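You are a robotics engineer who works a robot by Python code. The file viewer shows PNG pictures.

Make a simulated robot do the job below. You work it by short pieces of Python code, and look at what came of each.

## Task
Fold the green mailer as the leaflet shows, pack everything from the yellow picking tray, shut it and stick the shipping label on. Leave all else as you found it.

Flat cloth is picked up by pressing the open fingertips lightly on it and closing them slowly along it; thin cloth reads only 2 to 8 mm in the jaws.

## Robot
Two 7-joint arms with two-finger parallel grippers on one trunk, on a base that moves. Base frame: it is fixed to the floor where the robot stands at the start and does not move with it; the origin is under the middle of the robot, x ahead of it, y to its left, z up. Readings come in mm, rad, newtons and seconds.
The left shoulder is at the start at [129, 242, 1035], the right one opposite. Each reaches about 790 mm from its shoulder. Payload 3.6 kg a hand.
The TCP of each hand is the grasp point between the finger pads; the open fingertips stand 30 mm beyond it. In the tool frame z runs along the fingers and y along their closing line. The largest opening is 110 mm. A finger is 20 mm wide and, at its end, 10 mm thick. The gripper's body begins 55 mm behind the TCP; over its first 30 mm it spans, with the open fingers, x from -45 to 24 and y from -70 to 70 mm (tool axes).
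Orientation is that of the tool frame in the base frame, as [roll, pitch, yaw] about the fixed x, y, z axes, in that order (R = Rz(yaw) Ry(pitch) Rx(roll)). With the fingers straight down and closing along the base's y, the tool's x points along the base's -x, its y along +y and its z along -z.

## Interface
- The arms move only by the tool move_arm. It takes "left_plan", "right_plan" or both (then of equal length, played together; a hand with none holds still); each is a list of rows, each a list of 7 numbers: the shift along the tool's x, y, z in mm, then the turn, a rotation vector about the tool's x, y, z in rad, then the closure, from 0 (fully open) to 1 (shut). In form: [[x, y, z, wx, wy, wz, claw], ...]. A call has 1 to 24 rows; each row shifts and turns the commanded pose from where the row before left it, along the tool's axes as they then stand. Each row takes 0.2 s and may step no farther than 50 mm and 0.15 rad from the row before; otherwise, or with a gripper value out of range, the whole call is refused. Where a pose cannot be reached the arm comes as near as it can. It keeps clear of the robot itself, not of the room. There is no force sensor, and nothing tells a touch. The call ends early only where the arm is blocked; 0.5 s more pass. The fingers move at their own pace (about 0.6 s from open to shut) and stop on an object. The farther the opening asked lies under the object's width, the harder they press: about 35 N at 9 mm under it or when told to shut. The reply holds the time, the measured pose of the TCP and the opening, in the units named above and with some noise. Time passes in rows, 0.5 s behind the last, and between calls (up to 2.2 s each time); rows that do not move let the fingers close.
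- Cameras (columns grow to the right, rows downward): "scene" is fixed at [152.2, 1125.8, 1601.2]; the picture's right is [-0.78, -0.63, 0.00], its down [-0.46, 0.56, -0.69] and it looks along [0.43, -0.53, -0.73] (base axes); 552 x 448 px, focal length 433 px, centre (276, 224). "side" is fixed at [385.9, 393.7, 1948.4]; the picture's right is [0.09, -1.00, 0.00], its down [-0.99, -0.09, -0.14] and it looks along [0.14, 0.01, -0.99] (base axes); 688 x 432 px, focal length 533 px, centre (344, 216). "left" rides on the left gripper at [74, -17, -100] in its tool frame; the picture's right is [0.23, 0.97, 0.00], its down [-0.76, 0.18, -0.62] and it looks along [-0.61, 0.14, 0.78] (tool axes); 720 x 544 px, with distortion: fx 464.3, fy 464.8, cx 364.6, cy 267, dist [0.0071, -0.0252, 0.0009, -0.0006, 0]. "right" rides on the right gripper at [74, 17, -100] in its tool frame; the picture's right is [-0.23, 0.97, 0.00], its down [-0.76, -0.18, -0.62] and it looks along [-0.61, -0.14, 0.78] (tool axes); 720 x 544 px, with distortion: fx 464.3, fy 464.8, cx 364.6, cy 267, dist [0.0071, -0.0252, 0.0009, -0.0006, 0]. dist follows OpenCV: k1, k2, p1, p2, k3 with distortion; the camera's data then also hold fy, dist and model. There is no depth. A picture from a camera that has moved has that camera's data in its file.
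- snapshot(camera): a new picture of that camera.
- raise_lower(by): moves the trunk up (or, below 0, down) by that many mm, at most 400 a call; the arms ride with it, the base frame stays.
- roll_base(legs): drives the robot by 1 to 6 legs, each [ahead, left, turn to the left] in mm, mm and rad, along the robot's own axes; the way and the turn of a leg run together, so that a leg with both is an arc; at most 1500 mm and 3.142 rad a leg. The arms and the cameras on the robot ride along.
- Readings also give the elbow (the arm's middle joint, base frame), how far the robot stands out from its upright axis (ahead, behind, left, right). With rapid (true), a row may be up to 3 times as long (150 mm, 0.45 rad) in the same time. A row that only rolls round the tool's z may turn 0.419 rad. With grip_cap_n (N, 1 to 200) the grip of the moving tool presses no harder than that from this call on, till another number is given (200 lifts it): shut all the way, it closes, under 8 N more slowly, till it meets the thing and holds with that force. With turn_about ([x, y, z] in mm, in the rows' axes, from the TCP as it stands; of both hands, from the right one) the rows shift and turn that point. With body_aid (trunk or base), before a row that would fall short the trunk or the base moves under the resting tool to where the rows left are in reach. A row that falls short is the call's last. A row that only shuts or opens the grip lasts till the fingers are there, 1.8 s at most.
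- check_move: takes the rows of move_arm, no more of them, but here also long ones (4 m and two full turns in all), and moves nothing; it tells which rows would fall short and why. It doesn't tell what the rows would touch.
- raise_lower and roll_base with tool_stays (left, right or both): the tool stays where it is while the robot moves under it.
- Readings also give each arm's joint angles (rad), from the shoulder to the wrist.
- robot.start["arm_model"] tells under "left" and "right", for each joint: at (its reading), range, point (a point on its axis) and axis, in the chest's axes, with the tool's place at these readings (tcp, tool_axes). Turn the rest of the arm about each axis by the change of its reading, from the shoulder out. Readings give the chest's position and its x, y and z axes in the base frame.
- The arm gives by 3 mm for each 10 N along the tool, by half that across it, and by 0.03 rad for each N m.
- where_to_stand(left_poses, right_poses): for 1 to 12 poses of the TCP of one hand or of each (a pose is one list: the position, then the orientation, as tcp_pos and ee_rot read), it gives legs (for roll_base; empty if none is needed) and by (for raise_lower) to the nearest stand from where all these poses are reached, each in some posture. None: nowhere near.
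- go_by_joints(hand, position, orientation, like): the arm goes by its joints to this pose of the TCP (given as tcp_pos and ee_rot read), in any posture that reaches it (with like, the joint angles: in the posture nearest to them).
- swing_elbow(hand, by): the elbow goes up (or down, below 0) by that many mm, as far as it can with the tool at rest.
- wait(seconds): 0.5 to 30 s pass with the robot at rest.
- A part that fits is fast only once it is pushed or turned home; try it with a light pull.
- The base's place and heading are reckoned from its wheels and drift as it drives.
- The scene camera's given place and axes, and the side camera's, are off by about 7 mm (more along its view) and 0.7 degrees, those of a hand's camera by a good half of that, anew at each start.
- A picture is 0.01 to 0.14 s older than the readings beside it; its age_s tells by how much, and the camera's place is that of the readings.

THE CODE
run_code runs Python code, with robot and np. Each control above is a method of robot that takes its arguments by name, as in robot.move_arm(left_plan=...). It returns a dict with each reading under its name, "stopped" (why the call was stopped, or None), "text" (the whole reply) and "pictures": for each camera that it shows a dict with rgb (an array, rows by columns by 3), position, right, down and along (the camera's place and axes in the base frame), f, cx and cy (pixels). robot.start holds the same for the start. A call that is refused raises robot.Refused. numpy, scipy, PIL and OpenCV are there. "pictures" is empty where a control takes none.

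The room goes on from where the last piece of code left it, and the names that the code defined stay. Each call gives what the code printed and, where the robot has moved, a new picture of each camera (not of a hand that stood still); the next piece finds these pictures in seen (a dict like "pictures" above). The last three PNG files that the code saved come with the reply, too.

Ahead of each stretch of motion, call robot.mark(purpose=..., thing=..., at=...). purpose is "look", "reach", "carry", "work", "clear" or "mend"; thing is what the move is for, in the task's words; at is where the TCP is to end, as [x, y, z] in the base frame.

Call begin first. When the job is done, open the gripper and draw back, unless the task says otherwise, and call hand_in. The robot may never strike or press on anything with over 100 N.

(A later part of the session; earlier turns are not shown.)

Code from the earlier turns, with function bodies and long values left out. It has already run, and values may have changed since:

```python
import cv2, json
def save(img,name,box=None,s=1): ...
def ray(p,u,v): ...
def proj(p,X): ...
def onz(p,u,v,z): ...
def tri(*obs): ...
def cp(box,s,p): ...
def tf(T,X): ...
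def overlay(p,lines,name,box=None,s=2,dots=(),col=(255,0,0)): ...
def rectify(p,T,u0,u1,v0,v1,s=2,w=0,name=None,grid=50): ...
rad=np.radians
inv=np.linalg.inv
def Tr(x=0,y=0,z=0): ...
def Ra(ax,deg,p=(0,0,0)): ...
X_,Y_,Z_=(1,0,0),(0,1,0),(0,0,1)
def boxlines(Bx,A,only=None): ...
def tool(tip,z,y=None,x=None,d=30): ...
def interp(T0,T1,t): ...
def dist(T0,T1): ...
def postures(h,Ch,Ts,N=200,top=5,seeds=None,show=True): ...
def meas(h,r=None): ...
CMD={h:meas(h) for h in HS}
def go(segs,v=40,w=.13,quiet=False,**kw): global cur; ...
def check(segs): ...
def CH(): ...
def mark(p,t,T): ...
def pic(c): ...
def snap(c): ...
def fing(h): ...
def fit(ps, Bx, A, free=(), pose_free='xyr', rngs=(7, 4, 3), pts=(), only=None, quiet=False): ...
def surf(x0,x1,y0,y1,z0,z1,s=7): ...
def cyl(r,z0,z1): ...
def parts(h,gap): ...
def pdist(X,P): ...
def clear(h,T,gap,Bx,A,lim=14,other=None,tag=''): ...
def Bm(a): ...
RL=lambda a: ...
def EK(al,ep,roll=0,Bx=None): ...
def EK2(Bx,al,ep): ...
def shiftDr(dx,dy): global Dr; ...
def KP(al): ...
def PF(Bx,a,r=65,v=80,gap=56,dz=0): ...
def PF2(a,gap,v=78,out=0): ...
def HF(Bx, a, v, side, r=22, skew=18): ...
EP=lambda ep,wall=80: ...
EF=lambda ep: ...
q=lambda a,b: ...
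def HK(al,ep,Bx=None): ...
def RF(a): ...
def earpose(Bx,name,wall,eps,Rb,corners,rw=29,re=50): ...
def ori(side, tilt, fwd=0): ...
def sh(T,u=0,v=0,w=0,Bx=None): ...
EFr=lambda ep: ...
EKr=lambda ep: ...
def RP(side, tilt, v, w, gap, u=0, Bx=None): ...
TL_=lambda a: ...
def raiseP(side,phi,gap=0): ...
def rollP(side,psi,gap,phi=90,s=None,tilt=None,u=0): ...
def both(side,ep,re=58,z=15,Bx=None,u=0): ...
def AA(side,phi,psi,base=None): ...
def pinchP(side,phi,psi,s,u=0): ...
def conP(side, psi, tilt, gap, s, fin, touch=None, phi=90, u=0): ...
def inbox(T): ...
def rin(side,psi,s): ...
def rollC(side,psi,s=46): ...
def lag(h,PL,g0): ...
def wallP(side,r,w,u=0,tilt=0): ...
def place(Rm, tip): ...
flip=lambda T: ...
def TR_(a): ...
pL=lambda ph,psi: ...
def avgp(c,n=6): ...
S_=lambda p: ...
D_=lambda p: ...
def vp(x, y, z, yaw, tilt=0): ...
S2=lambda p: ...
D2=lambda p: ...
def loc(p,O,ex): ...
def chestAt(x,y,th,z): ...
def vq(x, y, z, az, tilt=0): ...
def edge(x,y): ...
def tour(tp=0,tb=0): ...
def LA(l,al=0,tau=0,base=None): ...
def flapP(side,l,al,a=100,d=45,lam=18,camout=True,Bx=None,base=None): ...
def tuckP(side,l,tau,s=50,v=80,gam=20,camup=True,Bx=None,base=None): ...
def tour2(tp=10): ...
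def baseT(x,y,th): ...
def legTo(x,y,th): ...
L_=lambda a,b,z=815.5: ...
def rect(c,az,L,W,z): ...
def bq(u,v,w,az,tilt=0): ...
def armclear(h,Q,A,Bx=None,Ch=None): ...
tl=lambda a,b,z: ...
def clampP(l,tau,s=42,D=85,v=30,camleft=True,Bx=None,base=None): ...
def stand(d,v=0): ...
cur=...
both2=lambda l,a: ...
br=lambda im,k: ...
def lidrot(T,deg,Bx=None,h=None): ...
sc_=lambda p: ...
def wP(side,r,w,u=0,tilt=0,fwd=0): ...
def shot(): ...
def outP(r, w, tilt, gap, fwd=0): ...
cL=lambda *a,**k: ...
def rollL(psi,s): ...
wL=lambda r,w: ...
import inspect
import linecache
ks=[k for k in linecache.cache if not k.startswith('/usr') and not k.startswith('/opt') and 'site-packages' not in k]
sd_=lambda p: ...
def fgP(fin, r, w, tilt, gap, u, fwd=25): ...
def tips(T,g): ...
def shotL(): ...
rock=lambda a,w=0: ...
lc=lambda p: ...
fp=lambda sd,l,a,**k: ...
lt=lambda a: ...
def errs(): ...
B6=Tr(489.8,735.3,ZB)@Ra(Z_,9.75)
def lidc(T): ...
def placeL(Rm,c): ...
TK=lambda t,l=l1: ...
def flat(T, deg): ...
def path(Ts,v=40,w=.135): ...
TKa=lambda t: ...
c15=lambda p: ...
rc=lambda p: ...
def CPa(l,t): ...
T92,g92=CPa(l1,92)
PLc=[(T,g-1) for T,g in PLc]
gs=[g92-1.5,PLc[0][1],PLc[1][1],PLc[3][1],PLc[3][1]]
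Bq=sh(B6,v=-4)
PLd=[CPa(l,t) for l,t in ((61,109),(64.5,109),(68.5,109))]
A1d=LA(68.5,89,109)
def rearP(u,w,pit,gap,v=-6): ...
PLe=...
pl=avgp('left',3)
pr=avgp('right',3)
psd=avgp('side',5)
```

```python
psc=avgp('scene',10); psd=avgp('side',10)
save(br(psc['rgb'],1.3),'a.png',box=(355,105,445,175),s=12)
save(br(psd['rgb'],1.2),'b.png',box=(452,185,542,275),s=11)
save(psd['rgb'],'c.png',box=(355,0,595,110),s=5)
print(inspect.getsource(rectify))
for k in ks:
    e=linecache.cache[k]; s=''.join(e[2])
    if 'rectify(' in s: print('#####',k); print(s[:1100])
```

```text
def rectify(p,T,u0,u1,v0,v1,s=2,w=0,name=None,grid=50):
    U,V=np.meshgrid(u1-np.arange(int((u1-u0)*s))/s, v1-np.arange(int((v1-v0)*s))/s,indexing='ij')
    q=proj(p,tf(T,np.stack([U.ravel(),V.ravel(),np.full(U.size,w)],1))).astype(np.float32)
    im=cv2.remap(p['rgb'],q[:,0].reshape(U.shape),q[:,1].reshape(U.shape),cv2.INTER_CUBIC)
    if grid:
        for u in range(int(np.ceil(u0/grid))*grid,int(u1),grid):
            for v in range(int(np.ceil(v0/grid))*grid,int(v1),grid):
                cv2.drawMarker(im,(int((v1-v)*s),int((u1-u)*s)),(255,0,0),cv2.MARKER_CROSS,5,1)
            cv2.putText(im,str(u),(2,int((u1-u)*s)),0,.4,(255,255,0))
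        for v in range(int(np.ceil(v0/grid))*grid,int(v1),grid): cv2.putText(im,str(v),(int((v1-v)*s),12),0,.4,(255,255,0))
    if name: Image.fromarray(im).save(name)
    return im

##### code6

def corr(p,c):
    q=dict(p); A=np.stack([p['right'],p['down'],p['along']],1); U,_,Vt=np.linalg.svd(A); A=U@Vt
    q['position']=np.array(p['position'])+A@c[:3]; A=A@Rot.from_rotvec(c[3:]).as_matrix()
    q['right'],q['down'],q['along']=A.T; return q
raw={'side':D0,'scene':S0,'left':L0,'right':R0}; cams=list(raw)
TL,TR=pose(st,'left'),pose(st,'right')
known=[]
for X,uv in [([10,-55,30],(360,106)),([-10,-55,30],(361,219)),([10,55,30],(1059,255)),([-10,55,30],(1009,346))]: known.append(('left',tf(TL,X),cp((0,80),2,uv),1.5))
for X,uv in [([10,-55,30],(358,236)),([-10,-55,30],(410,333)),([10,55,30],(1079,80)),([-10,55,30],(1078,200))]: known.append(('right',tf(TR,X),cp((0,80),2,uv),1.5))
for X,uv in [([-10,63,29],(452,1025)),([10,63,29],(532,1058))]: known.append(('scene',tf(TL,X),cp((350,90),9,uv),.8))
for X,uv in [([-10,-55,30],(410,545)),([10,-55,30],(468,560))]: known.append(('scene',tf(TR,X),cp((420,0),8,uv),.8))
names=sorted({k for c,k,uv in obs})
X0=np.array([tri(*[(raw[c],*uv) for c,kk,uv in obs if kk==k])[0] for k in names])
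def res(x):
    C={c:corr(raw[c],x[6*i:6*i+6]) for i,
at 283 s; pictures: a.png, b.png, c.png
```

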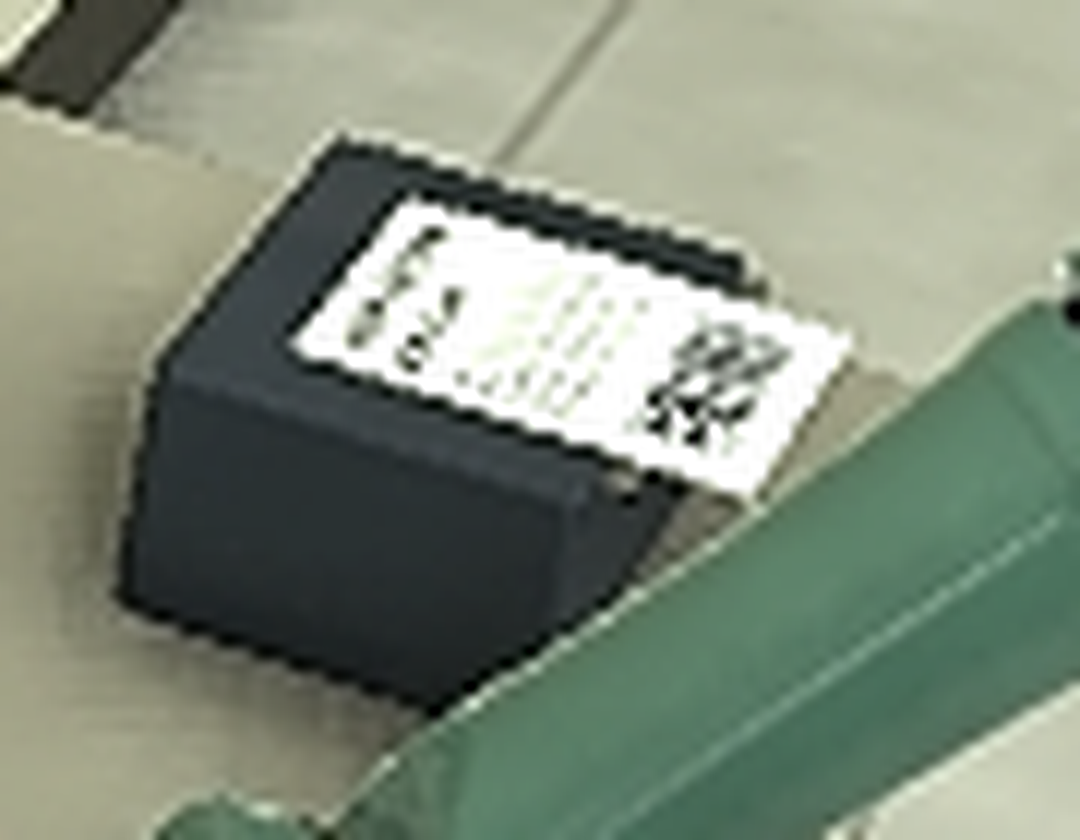

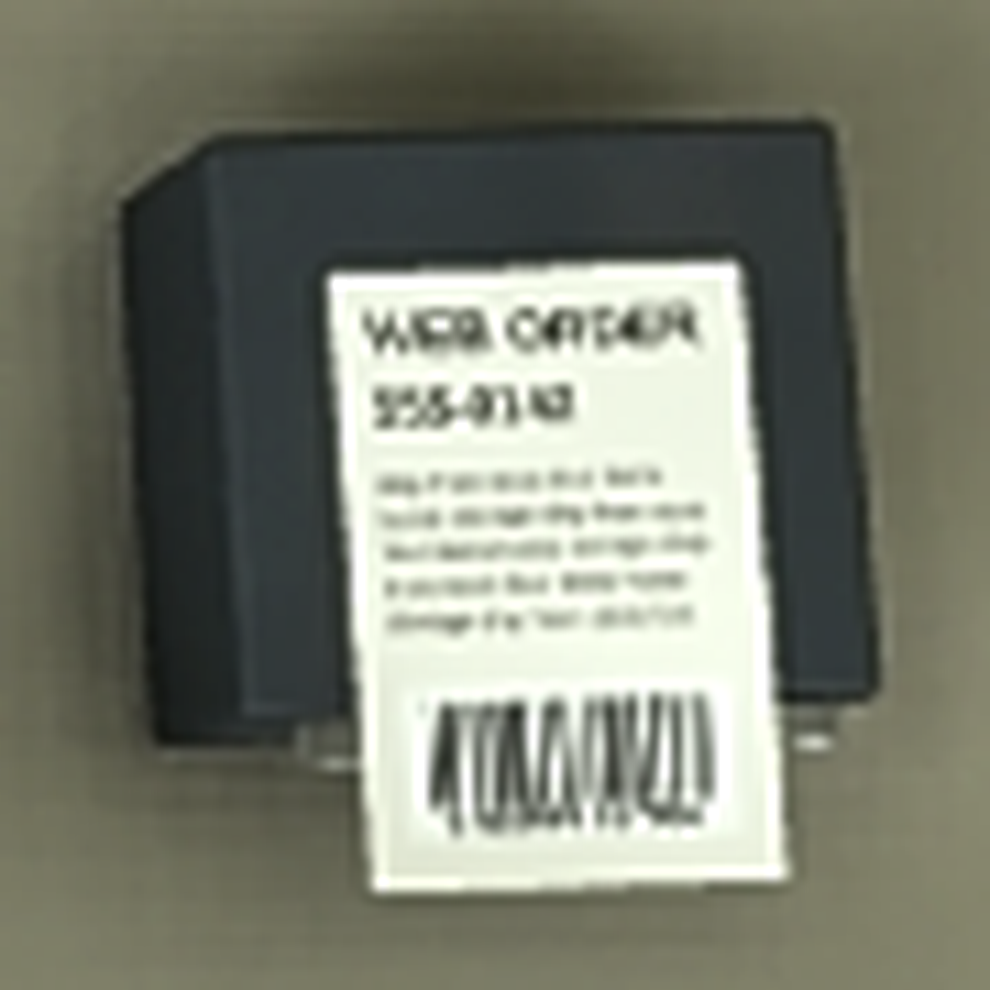

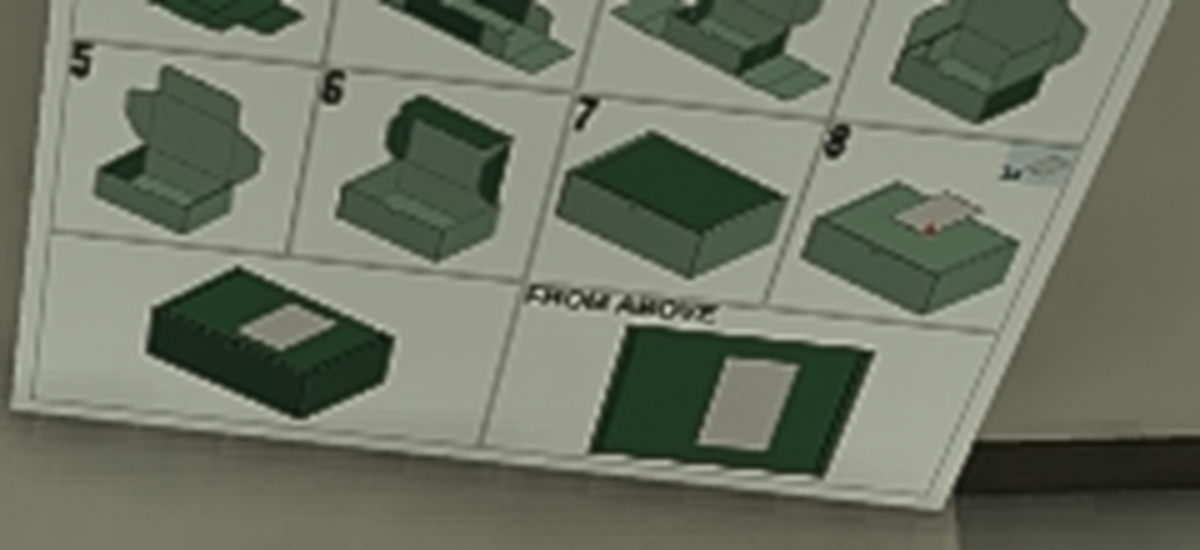

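```python
Hh=cv2.getPerspectiveTransform(np.float32([(629,325),(876,351),(826,477),(590,452)]),np.float32([(83,126),(83,-126),(-83,-126),(-83,126)]))
q_=cv2.perspectiveTransform(np.float32([[(727,357),(799,364),(768,451),(697,444)]]),Hh)[0]; print(q_.round(1),q_.mean(0))
a_=lambda p: cp((355,105),12,p); b_=lambda p: cp((452,185),11,p)
C=[]
for s_,d_ in (((288,352),(328,271)),((413,195),(740,260)),((855,335),(789,879)),((748,503),(372,892))):
    X,e=tri((psc,*a_(s_)),(psd,*b_(d_))); C.append(X); print(X.round(1),e)
C=np.array(C); zL=C[:,2].mean()
C2=np.array([onz(psd,*b_(d_),zL) for d_ in((328,271),(740,260),(789,879),(372,892))]); print(C2.round(1),np.linalg.norm(C2[0]-C2[3]),np.linalg.norm(C2[0]-C2[1]))
ax=(C2[0]+C2[1]-C2[2]-C2[3]); azL=np.degrees(np.arctan2(ax[1],ax[0])); Ne=(C2[2]+C2[3])/2; print(azL,Ne)
LB=Tr(*Ne)@Ra(Z_,azL)
for n,p in (('plate',(335,768)),('plate',(812,748)),('body',(250,716)),('body',(872,697))): print(n,tf(inv(LB),onz(psd,*b_(p),zL-2)).round(1))
def hz(F,tip,pit,sk=0,camleft=True):
    z=np.array([np.cos(rad(pit))*np.cos(rad(sk)),np.cos(rad(pit))*np.sin(rad(sk)),-np.sin(rad(pit))]); x=np.array([-np.sin(rad(sk)),np.cos(rad(sk)),0])*(1 if camleft else -1)
    return F@tool(tip,z,x=x)
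qr=np.array(cur['right_joint angles']); R0=CMD['right']
for cl in (True,False):
  for sk in (0,12):
    G=hz(LB,(18,0,0),0,sk,cl); Pl=hz(B6,(-39,-18,96),7,sk,cl); print('camleft',cl,'skew',sk)
    o=postures('right',CH(),[R0,R0@Tr(0,0,-60),G@Tr(0,0,-70),G,sh(G,u=-40,w=50),sh(Pl,w=50),Pl,Pl@Tr(0,0,-50)],seeds=[qr],top=1)
    if o: print(o[0][[3,6]].round(2))
```

```text
[[ 56.6  18.6]
 [ 57.3 -55.2]
 [-56.9 -56.5]
 [-57.6  18.5]] [ -0.2 -18.7]
[577.9 120.4 873.5] [0.1, 0.1]
[585.8  45.1 876. ] [0.4, 0.4]
[473.2  31.3 874.7] [0.2, 0.2]
[464.3 106.3 872.4] [0.1, 0.1]
[[577.7 120.5 874.1]
 [586.5  44.6 874.1]
 [473.1  31.1 874.1]
 [464.1 106.8 874.1]] 114.4193319068107 76.4068682195747
6.843440782343666 [468.6  68.9 874.1]
plate [22.9 42.7 -2. ]
plate [ 23.8 -44.9  -2. ]
body [32.9 57.7 -2. ]
body [ 32.7 -56.7  -2. ]
camleft True skew 0
 mg 0.16 err 0.000 jump 0.13 [1.09, 0.98, -1.68, 1.55, -0.1, 1.21, 1.02] -> [0.49, 0.31, -1.44, 1.99, 1.52, 1.83, -0.73] elb [ 284.  213. 1083.] [205. 377. 914.]
[[ 0.5  1.4 -1.6  1.2  1.1  1.5  1.4]
 [ 0.6  0.3 -1.4  1.9  1.7  1.8 -0.6]]
camleft True skew 12
 mg 0.18 err 0.000 jump 0.16 [1.09, 0.98, -1.68, 1.55, -0.1, 1.21, 1.02] -> [0.56, 0.5, -1.49, 2.1, 1.71, 1.57, -0.56] elb [ 284.  213. 1083.] [225. 323. 938.]
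[[ 0.6  1.3 -1.7  0.9  0.8  1.6  1.6]
 [ 0.7  0.5 -1.5  2.   1.8  1.5 -0.5]]
camleft False skew 0
 mg 0.02 err 0.731 jump 0.81 [1.09, 0.98, -1.68, 1.55, -0.1, 1.21, 1.02] -> [1.7, -0.32, -2.55, 2.01, 2.5, 2.62, -2.98] elb [ 284.  213. 1083.] [ 357.  577. 1160.]
[[ 0.8  1.4 -1.9  1.2  1.1  1.5 -1.8]
 [ 1.7 -0.2 -2.5  1.9  2.5  2.4 -3. ]]
camleft False skew 12
 mg 0.02 err 0.334 jump 0.95 [1.09, 0.98, -1.68, 1.55, -0.1, 1.21, 1.02] -> [1.7, -0.09, -2.55, 2.14, 2.3, 2.37, -2.98] elb [ 284.  213. 1083.] [ 384.  519. 1174.]
[[ 0.7  1.3 -1.8  0.9  0.8  1.6 -1.6]
 [ 1.6 -0.  -2.5  2.   2.2  2.2 -3. ]]
at 283 s; pictures: none, as the robot has not moved
```

```python
SK=8
G=hz(LB,(17,0,0),0,SK); Gp=G@Tr(0,0,-55); Pl=hz(B6,(-39,-22,96),7,SK)
Rm=Tr(-8,-40,8)@interp(R0,Gp,.04)
Lw=bq(8,22,172,90)
print(np.degrees(dist(CMD['left'],Lw)[1]))
Ash=LA(89.5,89,88)
for T in path([R0,Rm,Gp],80,.3): clear('right',T,30,B6,Ash,30,None,str(T[:3,3].round()))
r=check([{'right':T} for T in (Rm,Gp,G,Tr(-40,0,50)@G,sh(Pl,w=50),Pl,Pl@Tr(0,0,-50))])
if 'every row' in r['text']:
    PR=path([R0,Rm,Gp],44,.135); PLl=path([CMD['left'],sh(CMD['left'],w=14),Lw],20,.1); print(len(PR),len(PLl))
    mark('reach','shipping label',Gp)
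    go([{'right':PR[i],'left':PLl[min(i,len(PLl)-1)],'rg':30,'n':1} for i in range(len(PR))],v=48,w=.145)
    pl=avgp('left',3); pr=avgp('right',4); psc=avgp('scene',4); psd=avgp('side',4)
    overlay(dict(pr,rgb=br(pr['rgb'],1.2)),[np.r_[C2,C2[:1]]]+fing('right'),'c.png',s=1.6)
    save(br(psc['rgb'],1.5),'b.png',box=(180,200,360,390),s=5)
```

```text
2.4502837709993674e-16
[425. 501. 936.] 
[421. 425. 926.] wrist/table 27
[418. 350. 916.] body/table 28
[414. 275. 905.] 
[411. 200. 895.] 
[407. 124. 885.] 
[403.  49. 874.] 
every row is in reach
14 7
rows 14
t 286.8 stopped: None chest z 1201.6
  left [ 492.8  758.1 1001.6] err [-1.1 -0.2 -1.2] [ 0.2 -0.  -0.1] gap 109.4 q [1.79, 0.18, -1.72, 1.34, 2.22, -1.75, 0.13] elb [ 306.  985. 1221.]
  right [402.7  50.3 872.8] err [-0.6  1.2 -1.3] [ 0.2 -0.4 -0. ] gap 30.1 q [0.56, 1.41, -1.89, 1.03, 0.93, 1.8, 1.41] elb [ 156.  138. 1128.]
at 287 s; pictures: scene, right, left, side, c.png, b.png
```

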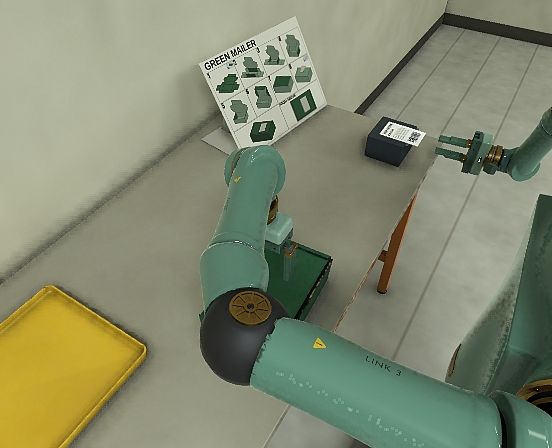

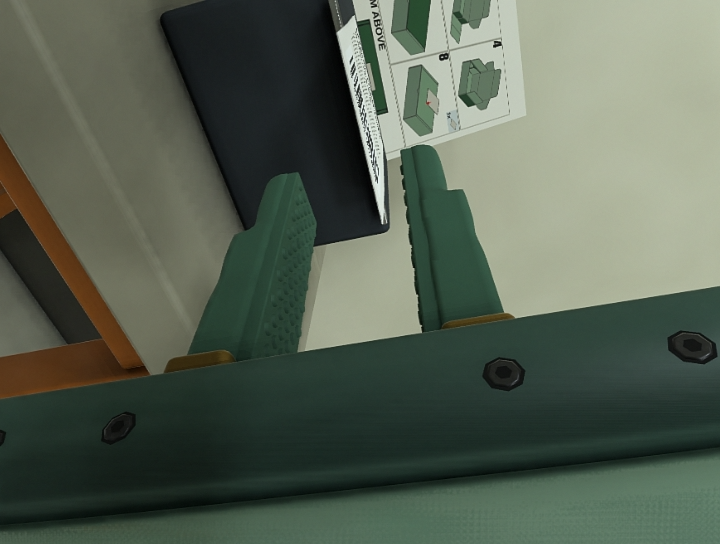

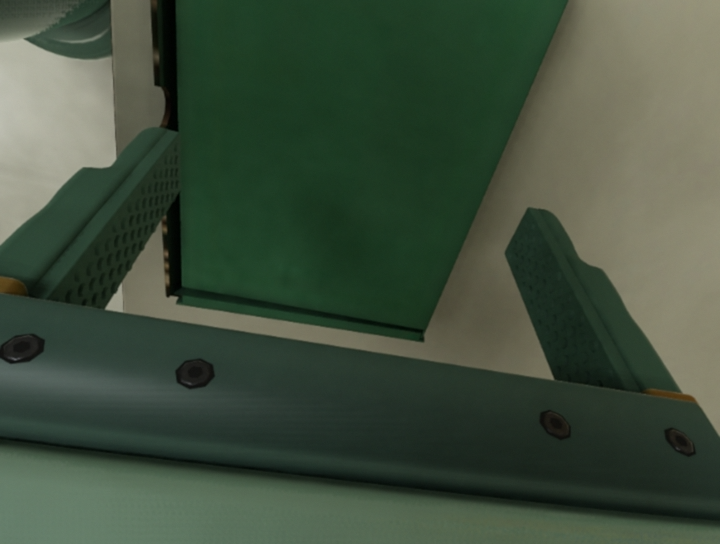

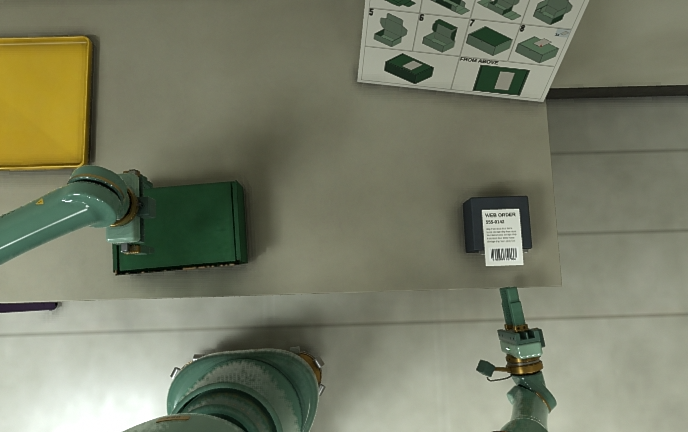

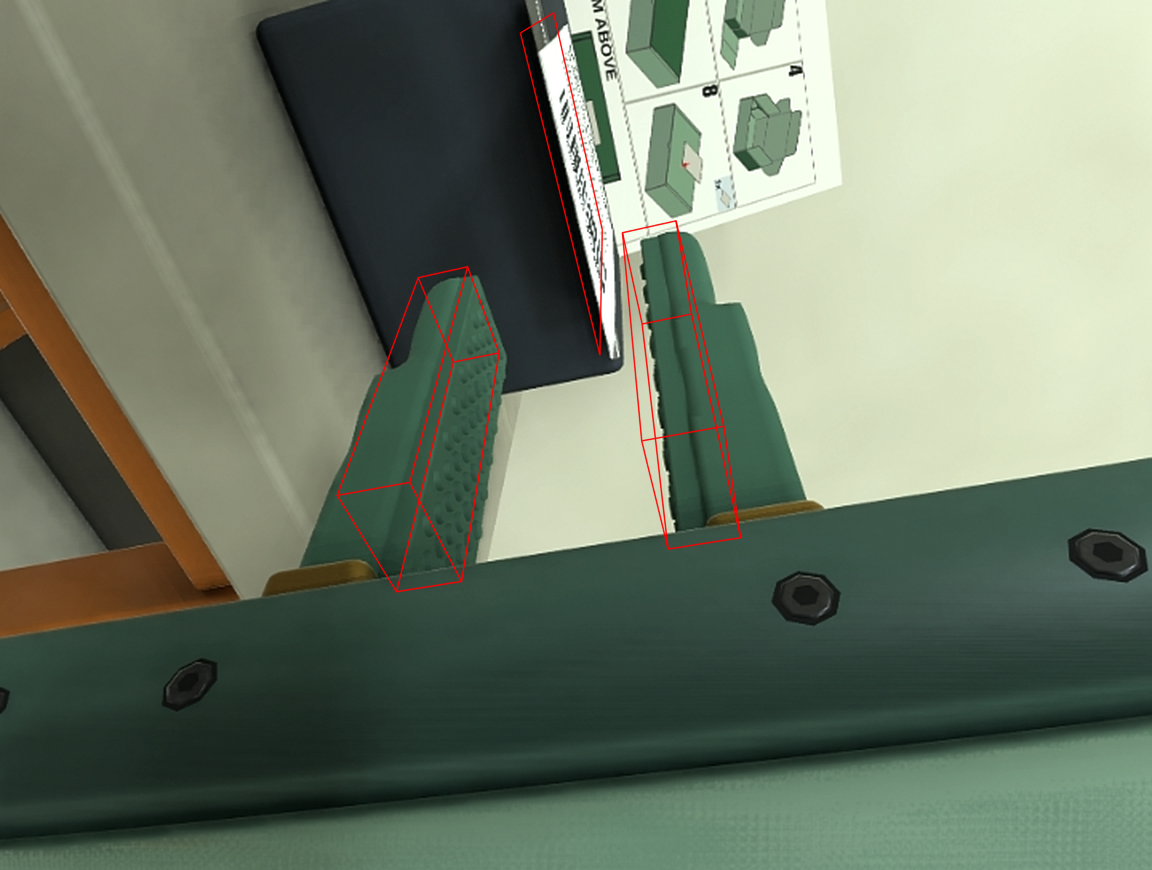

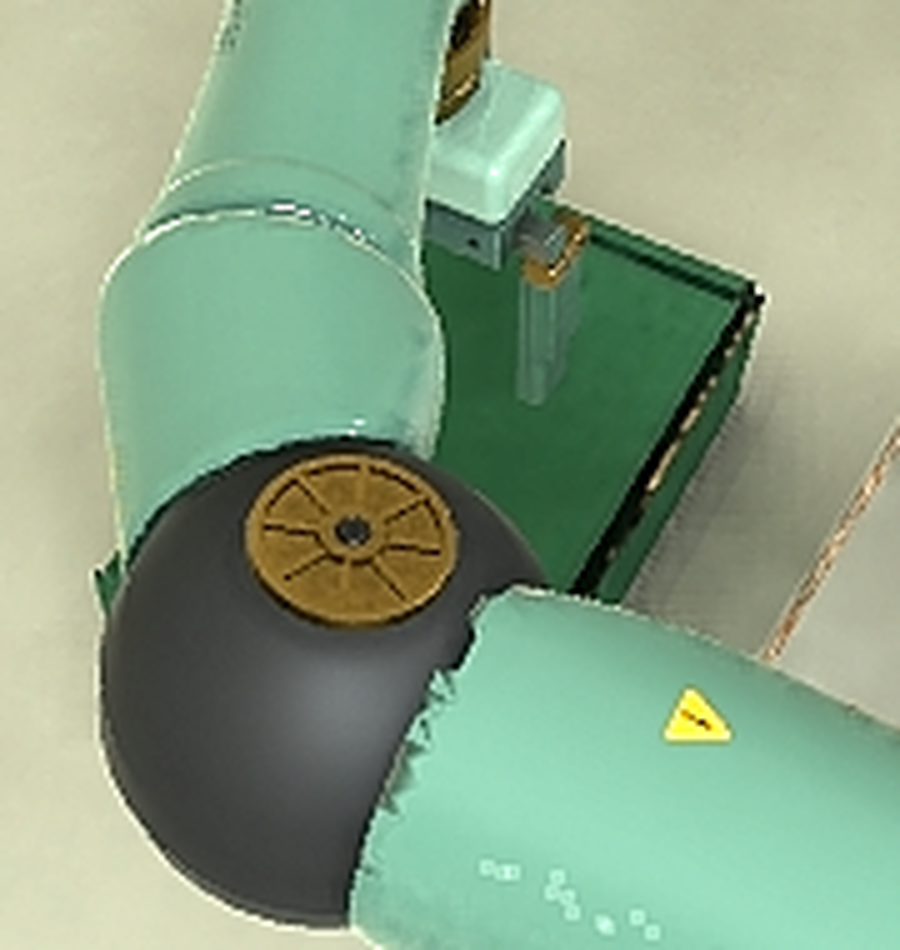

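```python
save(br(pr['rgb'],1.3),'c.png',box=(300,0,420,250),s=4.5)
Ls=[snap('right') for _ in range(8)]; prm=dict(Ls[-1])
for k in ('position','right','down','along'): prm[k]=np.mean([p[k] for p in Ls],0)
print(np.std([p['position'] for p in Ls],0), tf(inv(CMD['right']),prm['position']).round(1))
c16=lambda p:(p[0]/1.6-.19,p[1]/1.6-.19)
for n,px,s_,d_ in (('nearL',(538,51),(748,503),(372,892)),('nearR',(612,358),(855,335),(789,879)),('farL',(567,24),(288,352),(328,271))):
    X,e=tri((prm,*c16(px)),(psd,*b_(d_))); print(n,tf(inv(LB),X).round(1),e)
    o,d=ray(prm,*c16(px)); o=tf(inv(LB),o); d=inv(LB)[:3,:3]@d; t=((0 if n[0]=='n' else 114.4)-o[0])/d[0]; print('   on plane',(o+t*d).round(1))
psd=avgp('side',6); save(psd['rgb'],'b.png',box=(470,235,545,335),s=9)
Tm=meas('right'); print(proj(psd,tf(Tm,[[10,15,30],[-10,15,30],[10,25,30],[-10,25,30]]))); print(Tm[:3,1])
```

```text
[0. 0. 0.] [  69.5   19.7 -100. ]
nearL [-0.1 36.2  2.2] [2.4, 2.4]
   on plane [ 0.  33.9  2.8]
nearR [ -0.6 -38.3   2.7] [1.2, 1.2]
   on plane [  0.  -39.9   3. ]
farL [114.1  36.3   3.1] [2.7, 2.7]
   on plane [114.4  33.7   3.8]
[[506.2 284.8]
 [516.1 283.1]
 [507.8 284.8]
 [517.8 283. ]]
[-0. -0.  1.]
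at 287 s; pictures: c.png, b.png
```

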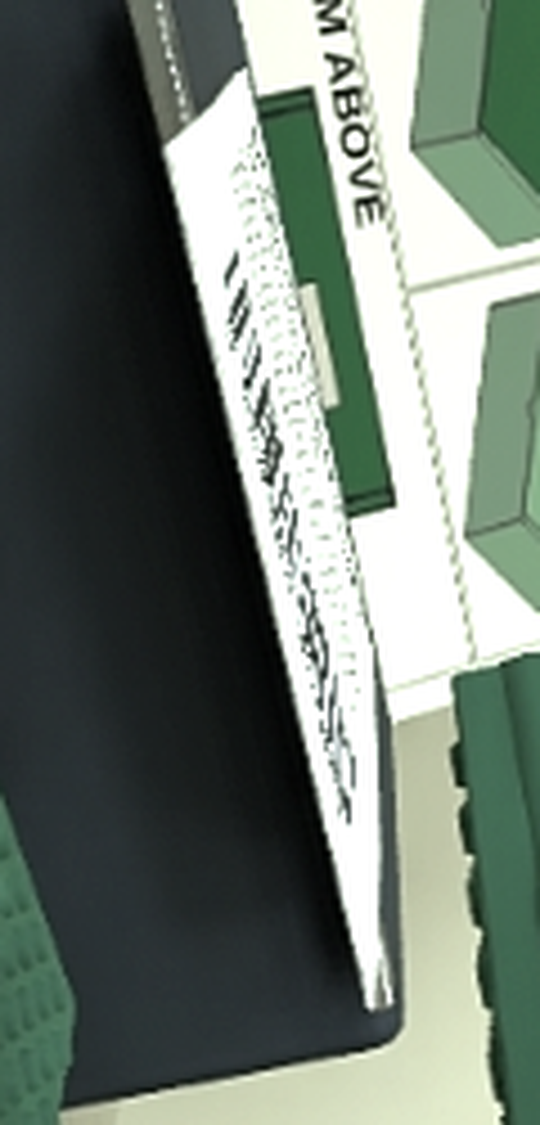

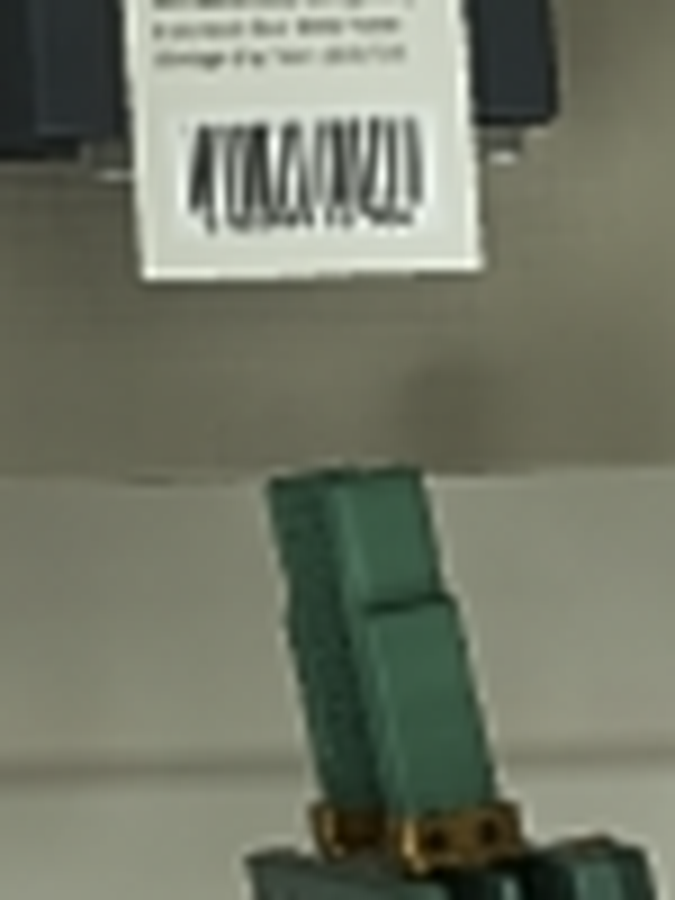

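```python
Ti=inv(CMD['right'])
for n,px in (('low',(477,277)),('low-',(505,357)),('up',(642,238))):
    o,d=ray(prm,*c16(px)); o=tf(Ti,o); d=Ti[:3,:3]@d; t=(30-o[2])/d[2]; print(n,(o+t*d).round(1))
for n,px,dz in (('nearL',(538,51),-38.2),('nearR',(612,358),38.2)):
    o,d=ray(prm,*c16(px)); o=tf(Ti,o); d=Ti[:3,:3]@d
    for zz in (68,72.5):
        z=zz+dz*np.sin(rad(SK))*-1; t=(z-o[2])/d[2]; print(n,zz,(o+t*d).round(1))
print(tf(Ti,C2).round(1))
```

```text
low [  8.6 -15.1  30. ]
low- [-10.3 -15.3  30. ]
up [ 9.1 17.3 30. ]
nearL 68 [35.8  2.8 73.3]
nearL 72.5 [34.9  2.3 77.8]
nearR 68 [-37.2   3.   62.7]
nearR 72.5 [-40.1   2.5  67.2]
[[ 24.3  -0.  186.8]
 [-51.3  -0.  175.9]
 [-35.4  -0.   62.8]
 [ 40.1  -0.   73.5]]
at 287 s; pictures: none, as the robot has not moved
```

```python
G=hz(LB,(20,0,1.7),0,SK)
mark('reach','shipping label',G)
go([{'right':G@Tr(0,0,-22),'rg':22,'n':1},{'right':G,'n':2},{'rg':0,'n':1}],v=45)
p1=avgp('right',2); d1=avgp('side',3)
inL=lambda x,z: LB@Tr(x,0,z)@inv(LB)
mark('carry','shipping label',inL(-16,12)@G)
go([{'right':inL(-3,2)@G,'n':1},{'right':inL(-9,6)@G,'n':1},{'right':inL(-16,12)@G,'n':1}])
pr=avgp('right',3); psd=avgp('side',4); psc=avgp('scene',4)
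save(np.hstack([d1['rgb'][185:300,452:545],psd['rgb'][185:300,452:545]]),'b.png',s=6)
save(np.hstack([p1['rgb'][0:400,200:480],pr['rgb'][0:400,200:480]]),'c.png',s=2.2)
save(br(psc['rgb'],1.2),'a.png',box=(355,105,485,185),s=9)
```

```text
rows 4
t 288.5 stopped: None chest z 1202.0
  left [ 493.3  758.5 1001.1] err [-0.6  0.2 -1.7] [ 0.2 -0.  -0.1] gap 109.4 q [1.79, 0.18, -1.72, 1.34, 2.22, -1.75, 0.13] elb [ 309.  986. 1220.]
  right [457.5  65.  876.1] err [-1.9  1.4  0.3] [-0.1 -0.1  0.1] gap 0.4 q [0.76, 1.37, -1.95, 1.0, 0.97, 1.61, 1.51] elb [ 175.  143. 1122.]
rows 3
t 289.6 stopped: None chest z 1202.0
  left [ 493.4  758.3 1001. ] err [-0.5 -0.  -1.8] [ 0.2 -0.  -0.1] gap 109.4 q [1.79, 0.18, -1.72, 1.34, 2.22, -1.75, 0.13] elb [ 309.  986. 1220.]
  right [442.9  61.  887.6] err [-0.6 -0.8 -0.2] [-0.   0.1  0.2] gap 0.4 q [0.76, 1.44, -1.94, 1.08, 0.95, 1.62, 1.48] elb [ 163.  138. 1136.]
at 290 s; pictures: scene, right, side, b.png, c.png, a.png
```

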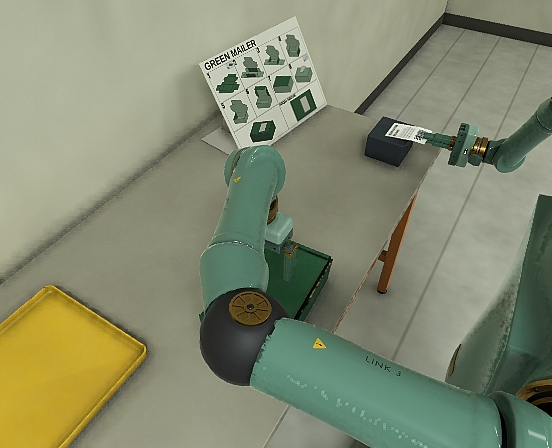

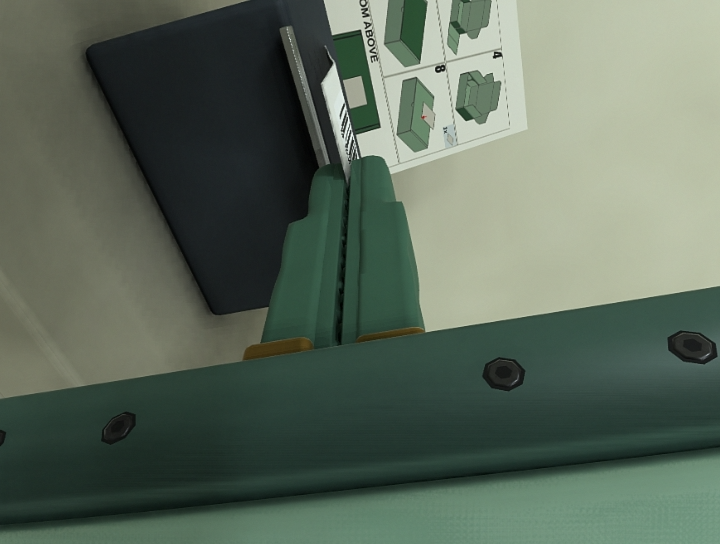

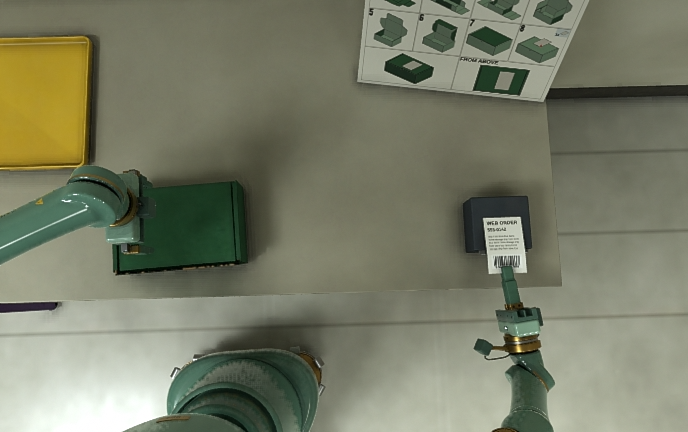

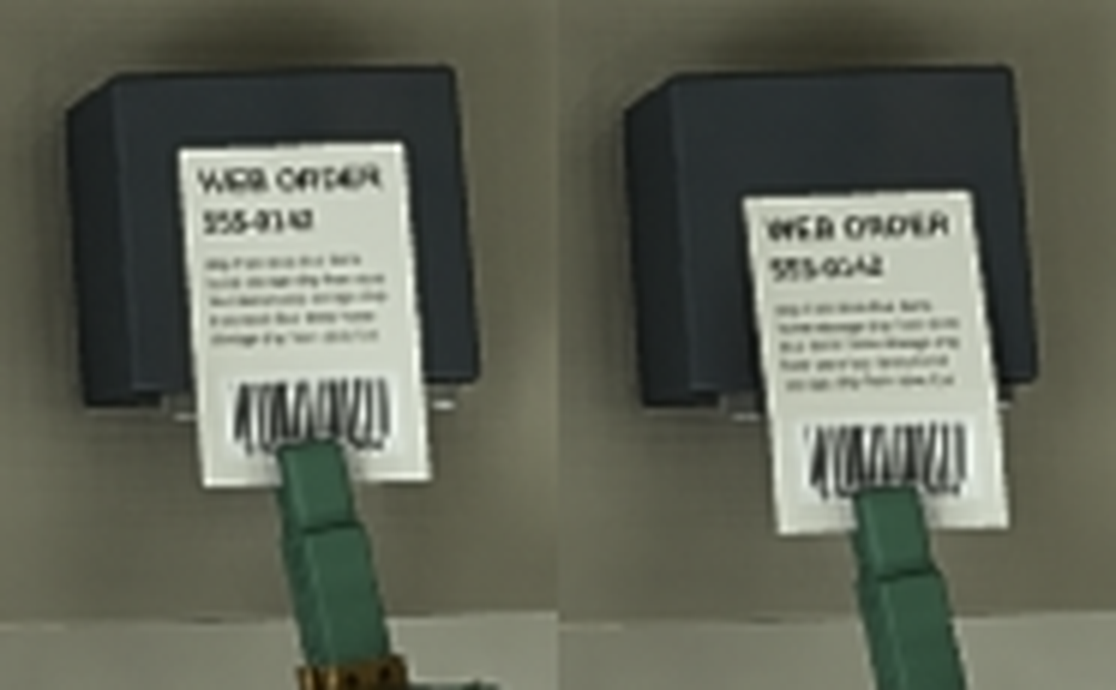

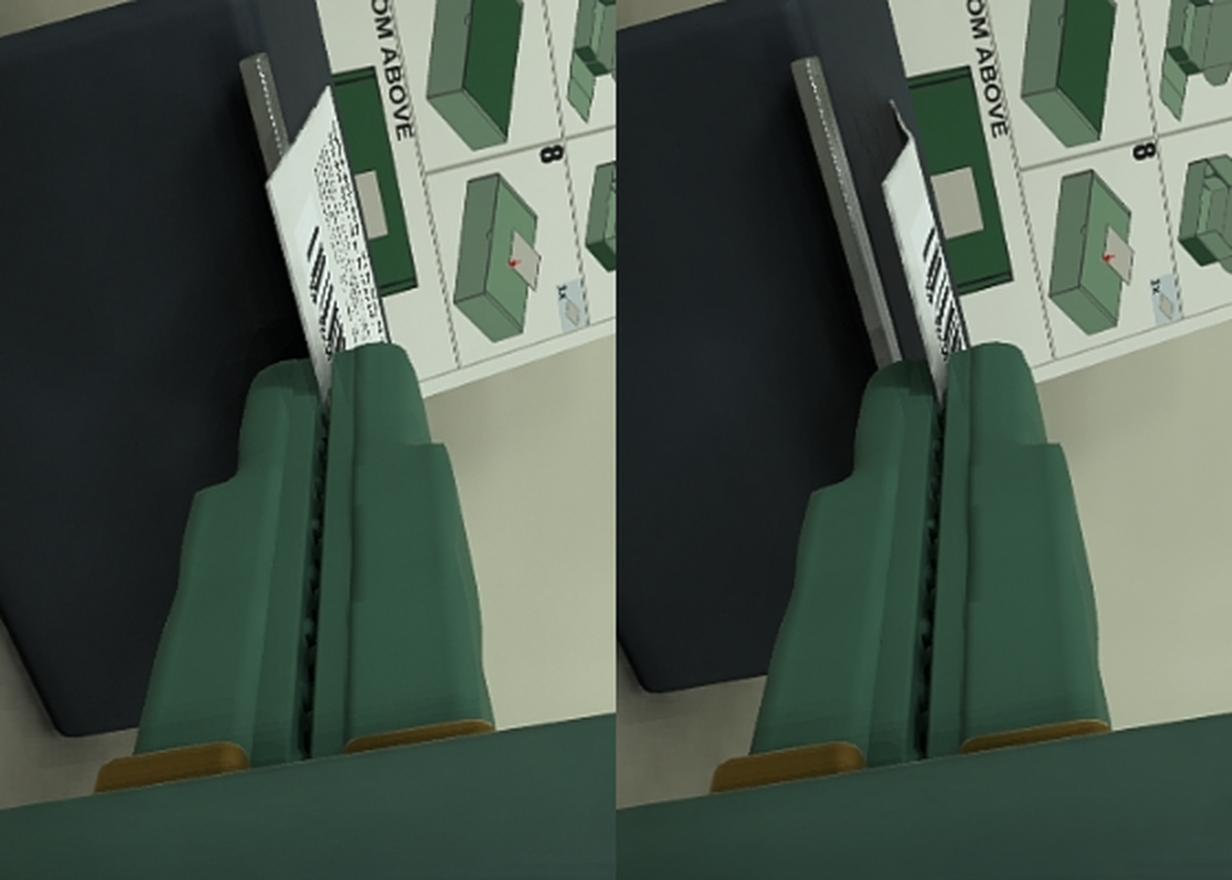

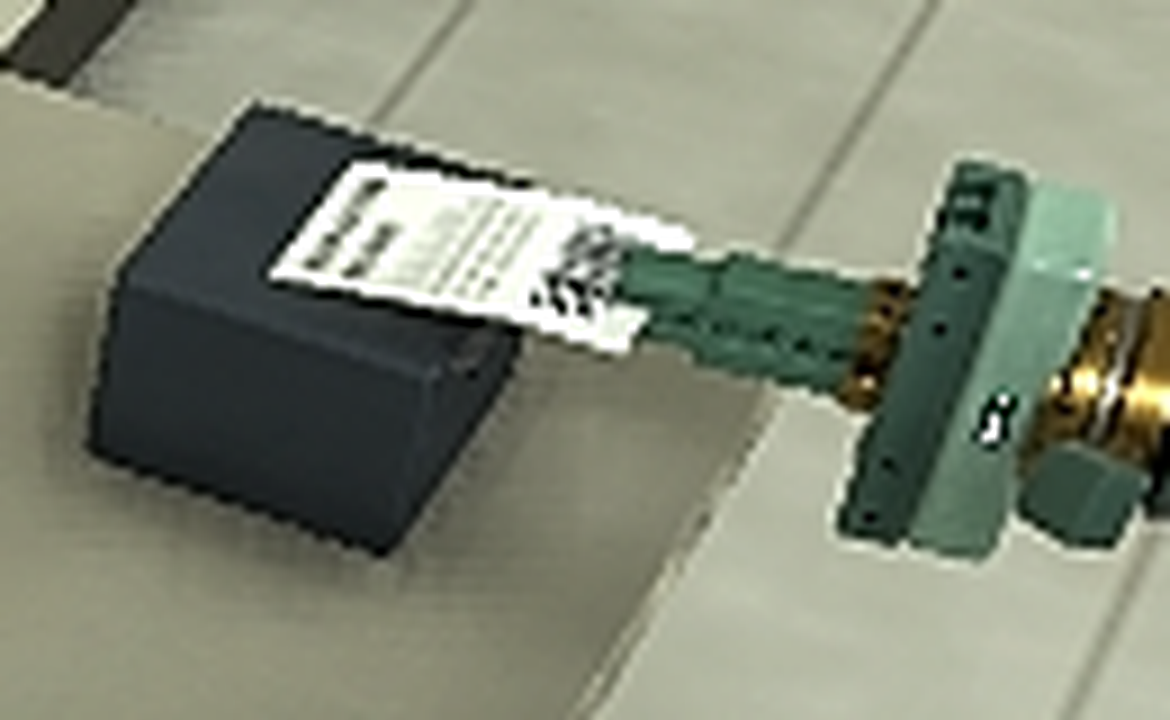

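```python
Hb=hz(B6,(-44,-215,140),0,SK)
W=[CMD['right'],inL(-26,45)@G,Tr(-5,70,0)@inL(-26,66)@G,Hb]
r=check([{'right':T} for T in W[1:]+[hz(B6,(-44,-22,140),0,SK),hz(B6,(-44,-22,97),8,SK)]])
if 'every row' in r['text']:
    mark('carry','shipping label',hz(B6,(-44,-22,97),8,SK))
    go([{'right':W[1],'n':2},{'right':W[2],'n':2},{'right':interp(W[2],Hb,.9),'v':42},{'right':Hb,'n':2}],v=42)
pr=avgp('right',3); psd=avgp('side',4); psc=avgp('scene',4); pl=avgp('left',3)
save(br(psc['rgb'],1.2),'a.png',box=(280,150,420,270),s=8)
save(psd['rgb'],'b.png',box=(200,180,340,320),s=7)
```

```text
every row is in reach
rows 15
t 293.1 stopped: None chest z 1200.0
  left [ 493.3  758.3 1001.1] err [-0.6 -0.  -1.7] [ 0.2 -0.  -0.1] gap 109.4 q [1.8, 0.18, -1.72, 1.35, 2.23, -1.76, 0.13] elb [ 309.  986. 1220.]
  right [452.3 506.9 937.9] err [-2.   0.1 -2.9] [ 0.1 -0.2  0. ] gap 0.4 q [0.89, 1.06, -1.72, 2.23, 1.68, 1.5, -0.04] elb [ 241.  197. 1063.]
at 293 s; pictures: scene, right, side, a.png, b.png
```

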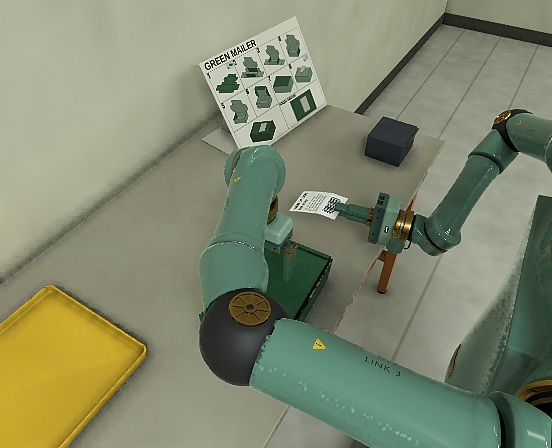

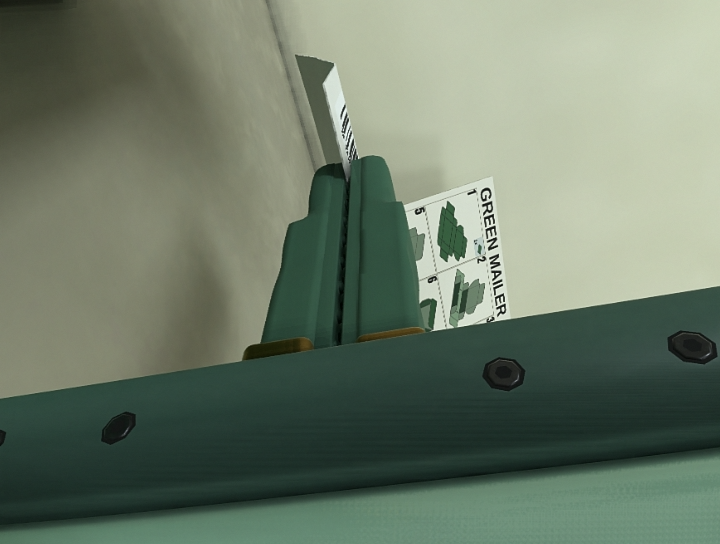

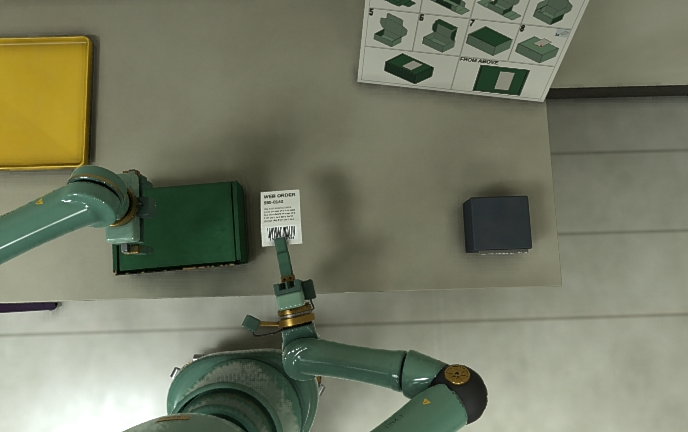

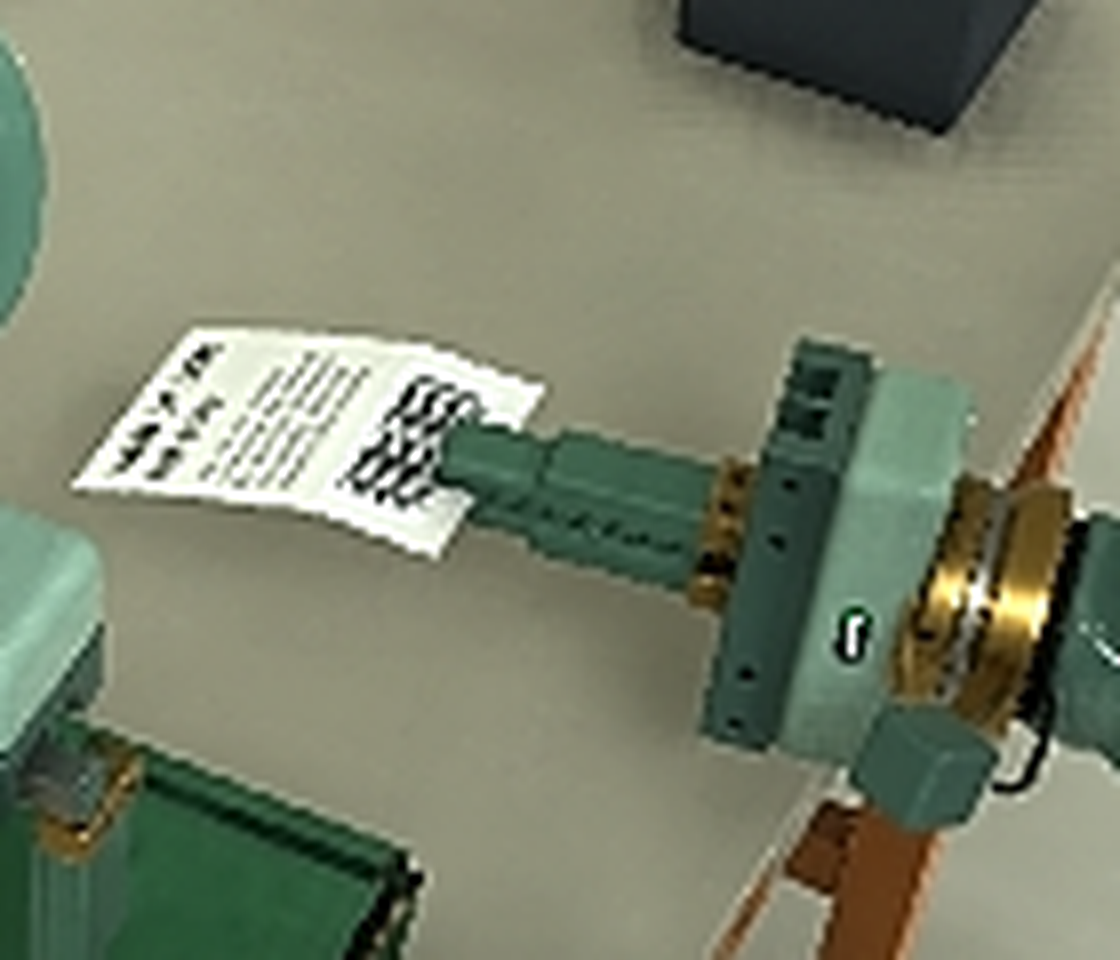

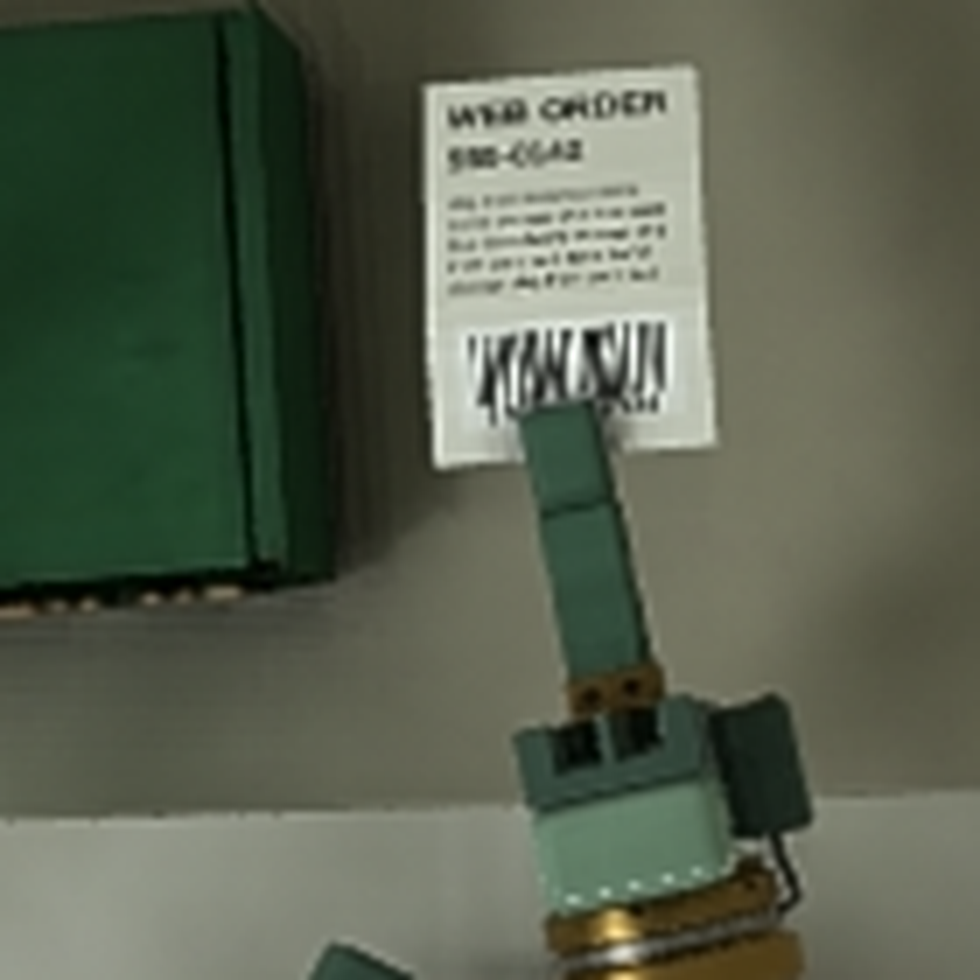

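```python
psd=avgp('side',8); psc=avgp('scene',8)
a_=lambda p: cp((280,150),8,p); b_=lambda p: cp((200,180),7,p)
Cl=[]
for s_,d_ in (((72,488),(423,86)),((192,327),(696,66)),((547,386),(719,444)),((438,559),(436,470))):
    X,e=tri((psc,*a_(s_)),(psd,*b_(d_))); Cl.append(X); print(tf(inv(B6),X).round(1),e)
Cl=np.array(Cl); print('tip',inbox(meas('right')),'cmd',inbox(CMD['right']))
Bn,An=fit([psd,psc],sh(B6,u=1,v=-3),dict(LA(89.5,89,88),F=85),free=('K','lid','F'),rngs=(6,4,3),only=['base','F','K','lid','oL','tL','oR','tR'])
print(tf(inv(B6)@Bn,[0,0,0]).round(1))
save(br(psd['rgb'],1.8),'b.png',box=(100,170,260,285),s=7)
overlay(dict(pl,rgb=br(pl['rgb'],1.8)),boxlines(Bn,An,only=['lid','oR','tR','F']),'c.png',s=1.6)
```

```text
[  46.9 -180.6  112.8] [0.1, 0.1]
[  46.6 -257.1  113.4] [0.2, 0.2]
[ -62.6 -257.5  137.7] [0.1, 0.1]
[ -63.  -181.   137.3] [0.2, 0.2]
tip [ -45.9 -214.6  137.2] cmd [ -44. -215.  140.]
n [233, 31] rms 0.83 pos [495.3 733.4 800.8] rpy [0.  0.  9.8] {'K': (94.7, 0.3), 'lid': (89.7, 50.0), 'F': (86.4, 0.4)}
[ 5.1 -2.8  0. ]
at 293 s; pictures: b.png, c.png
```

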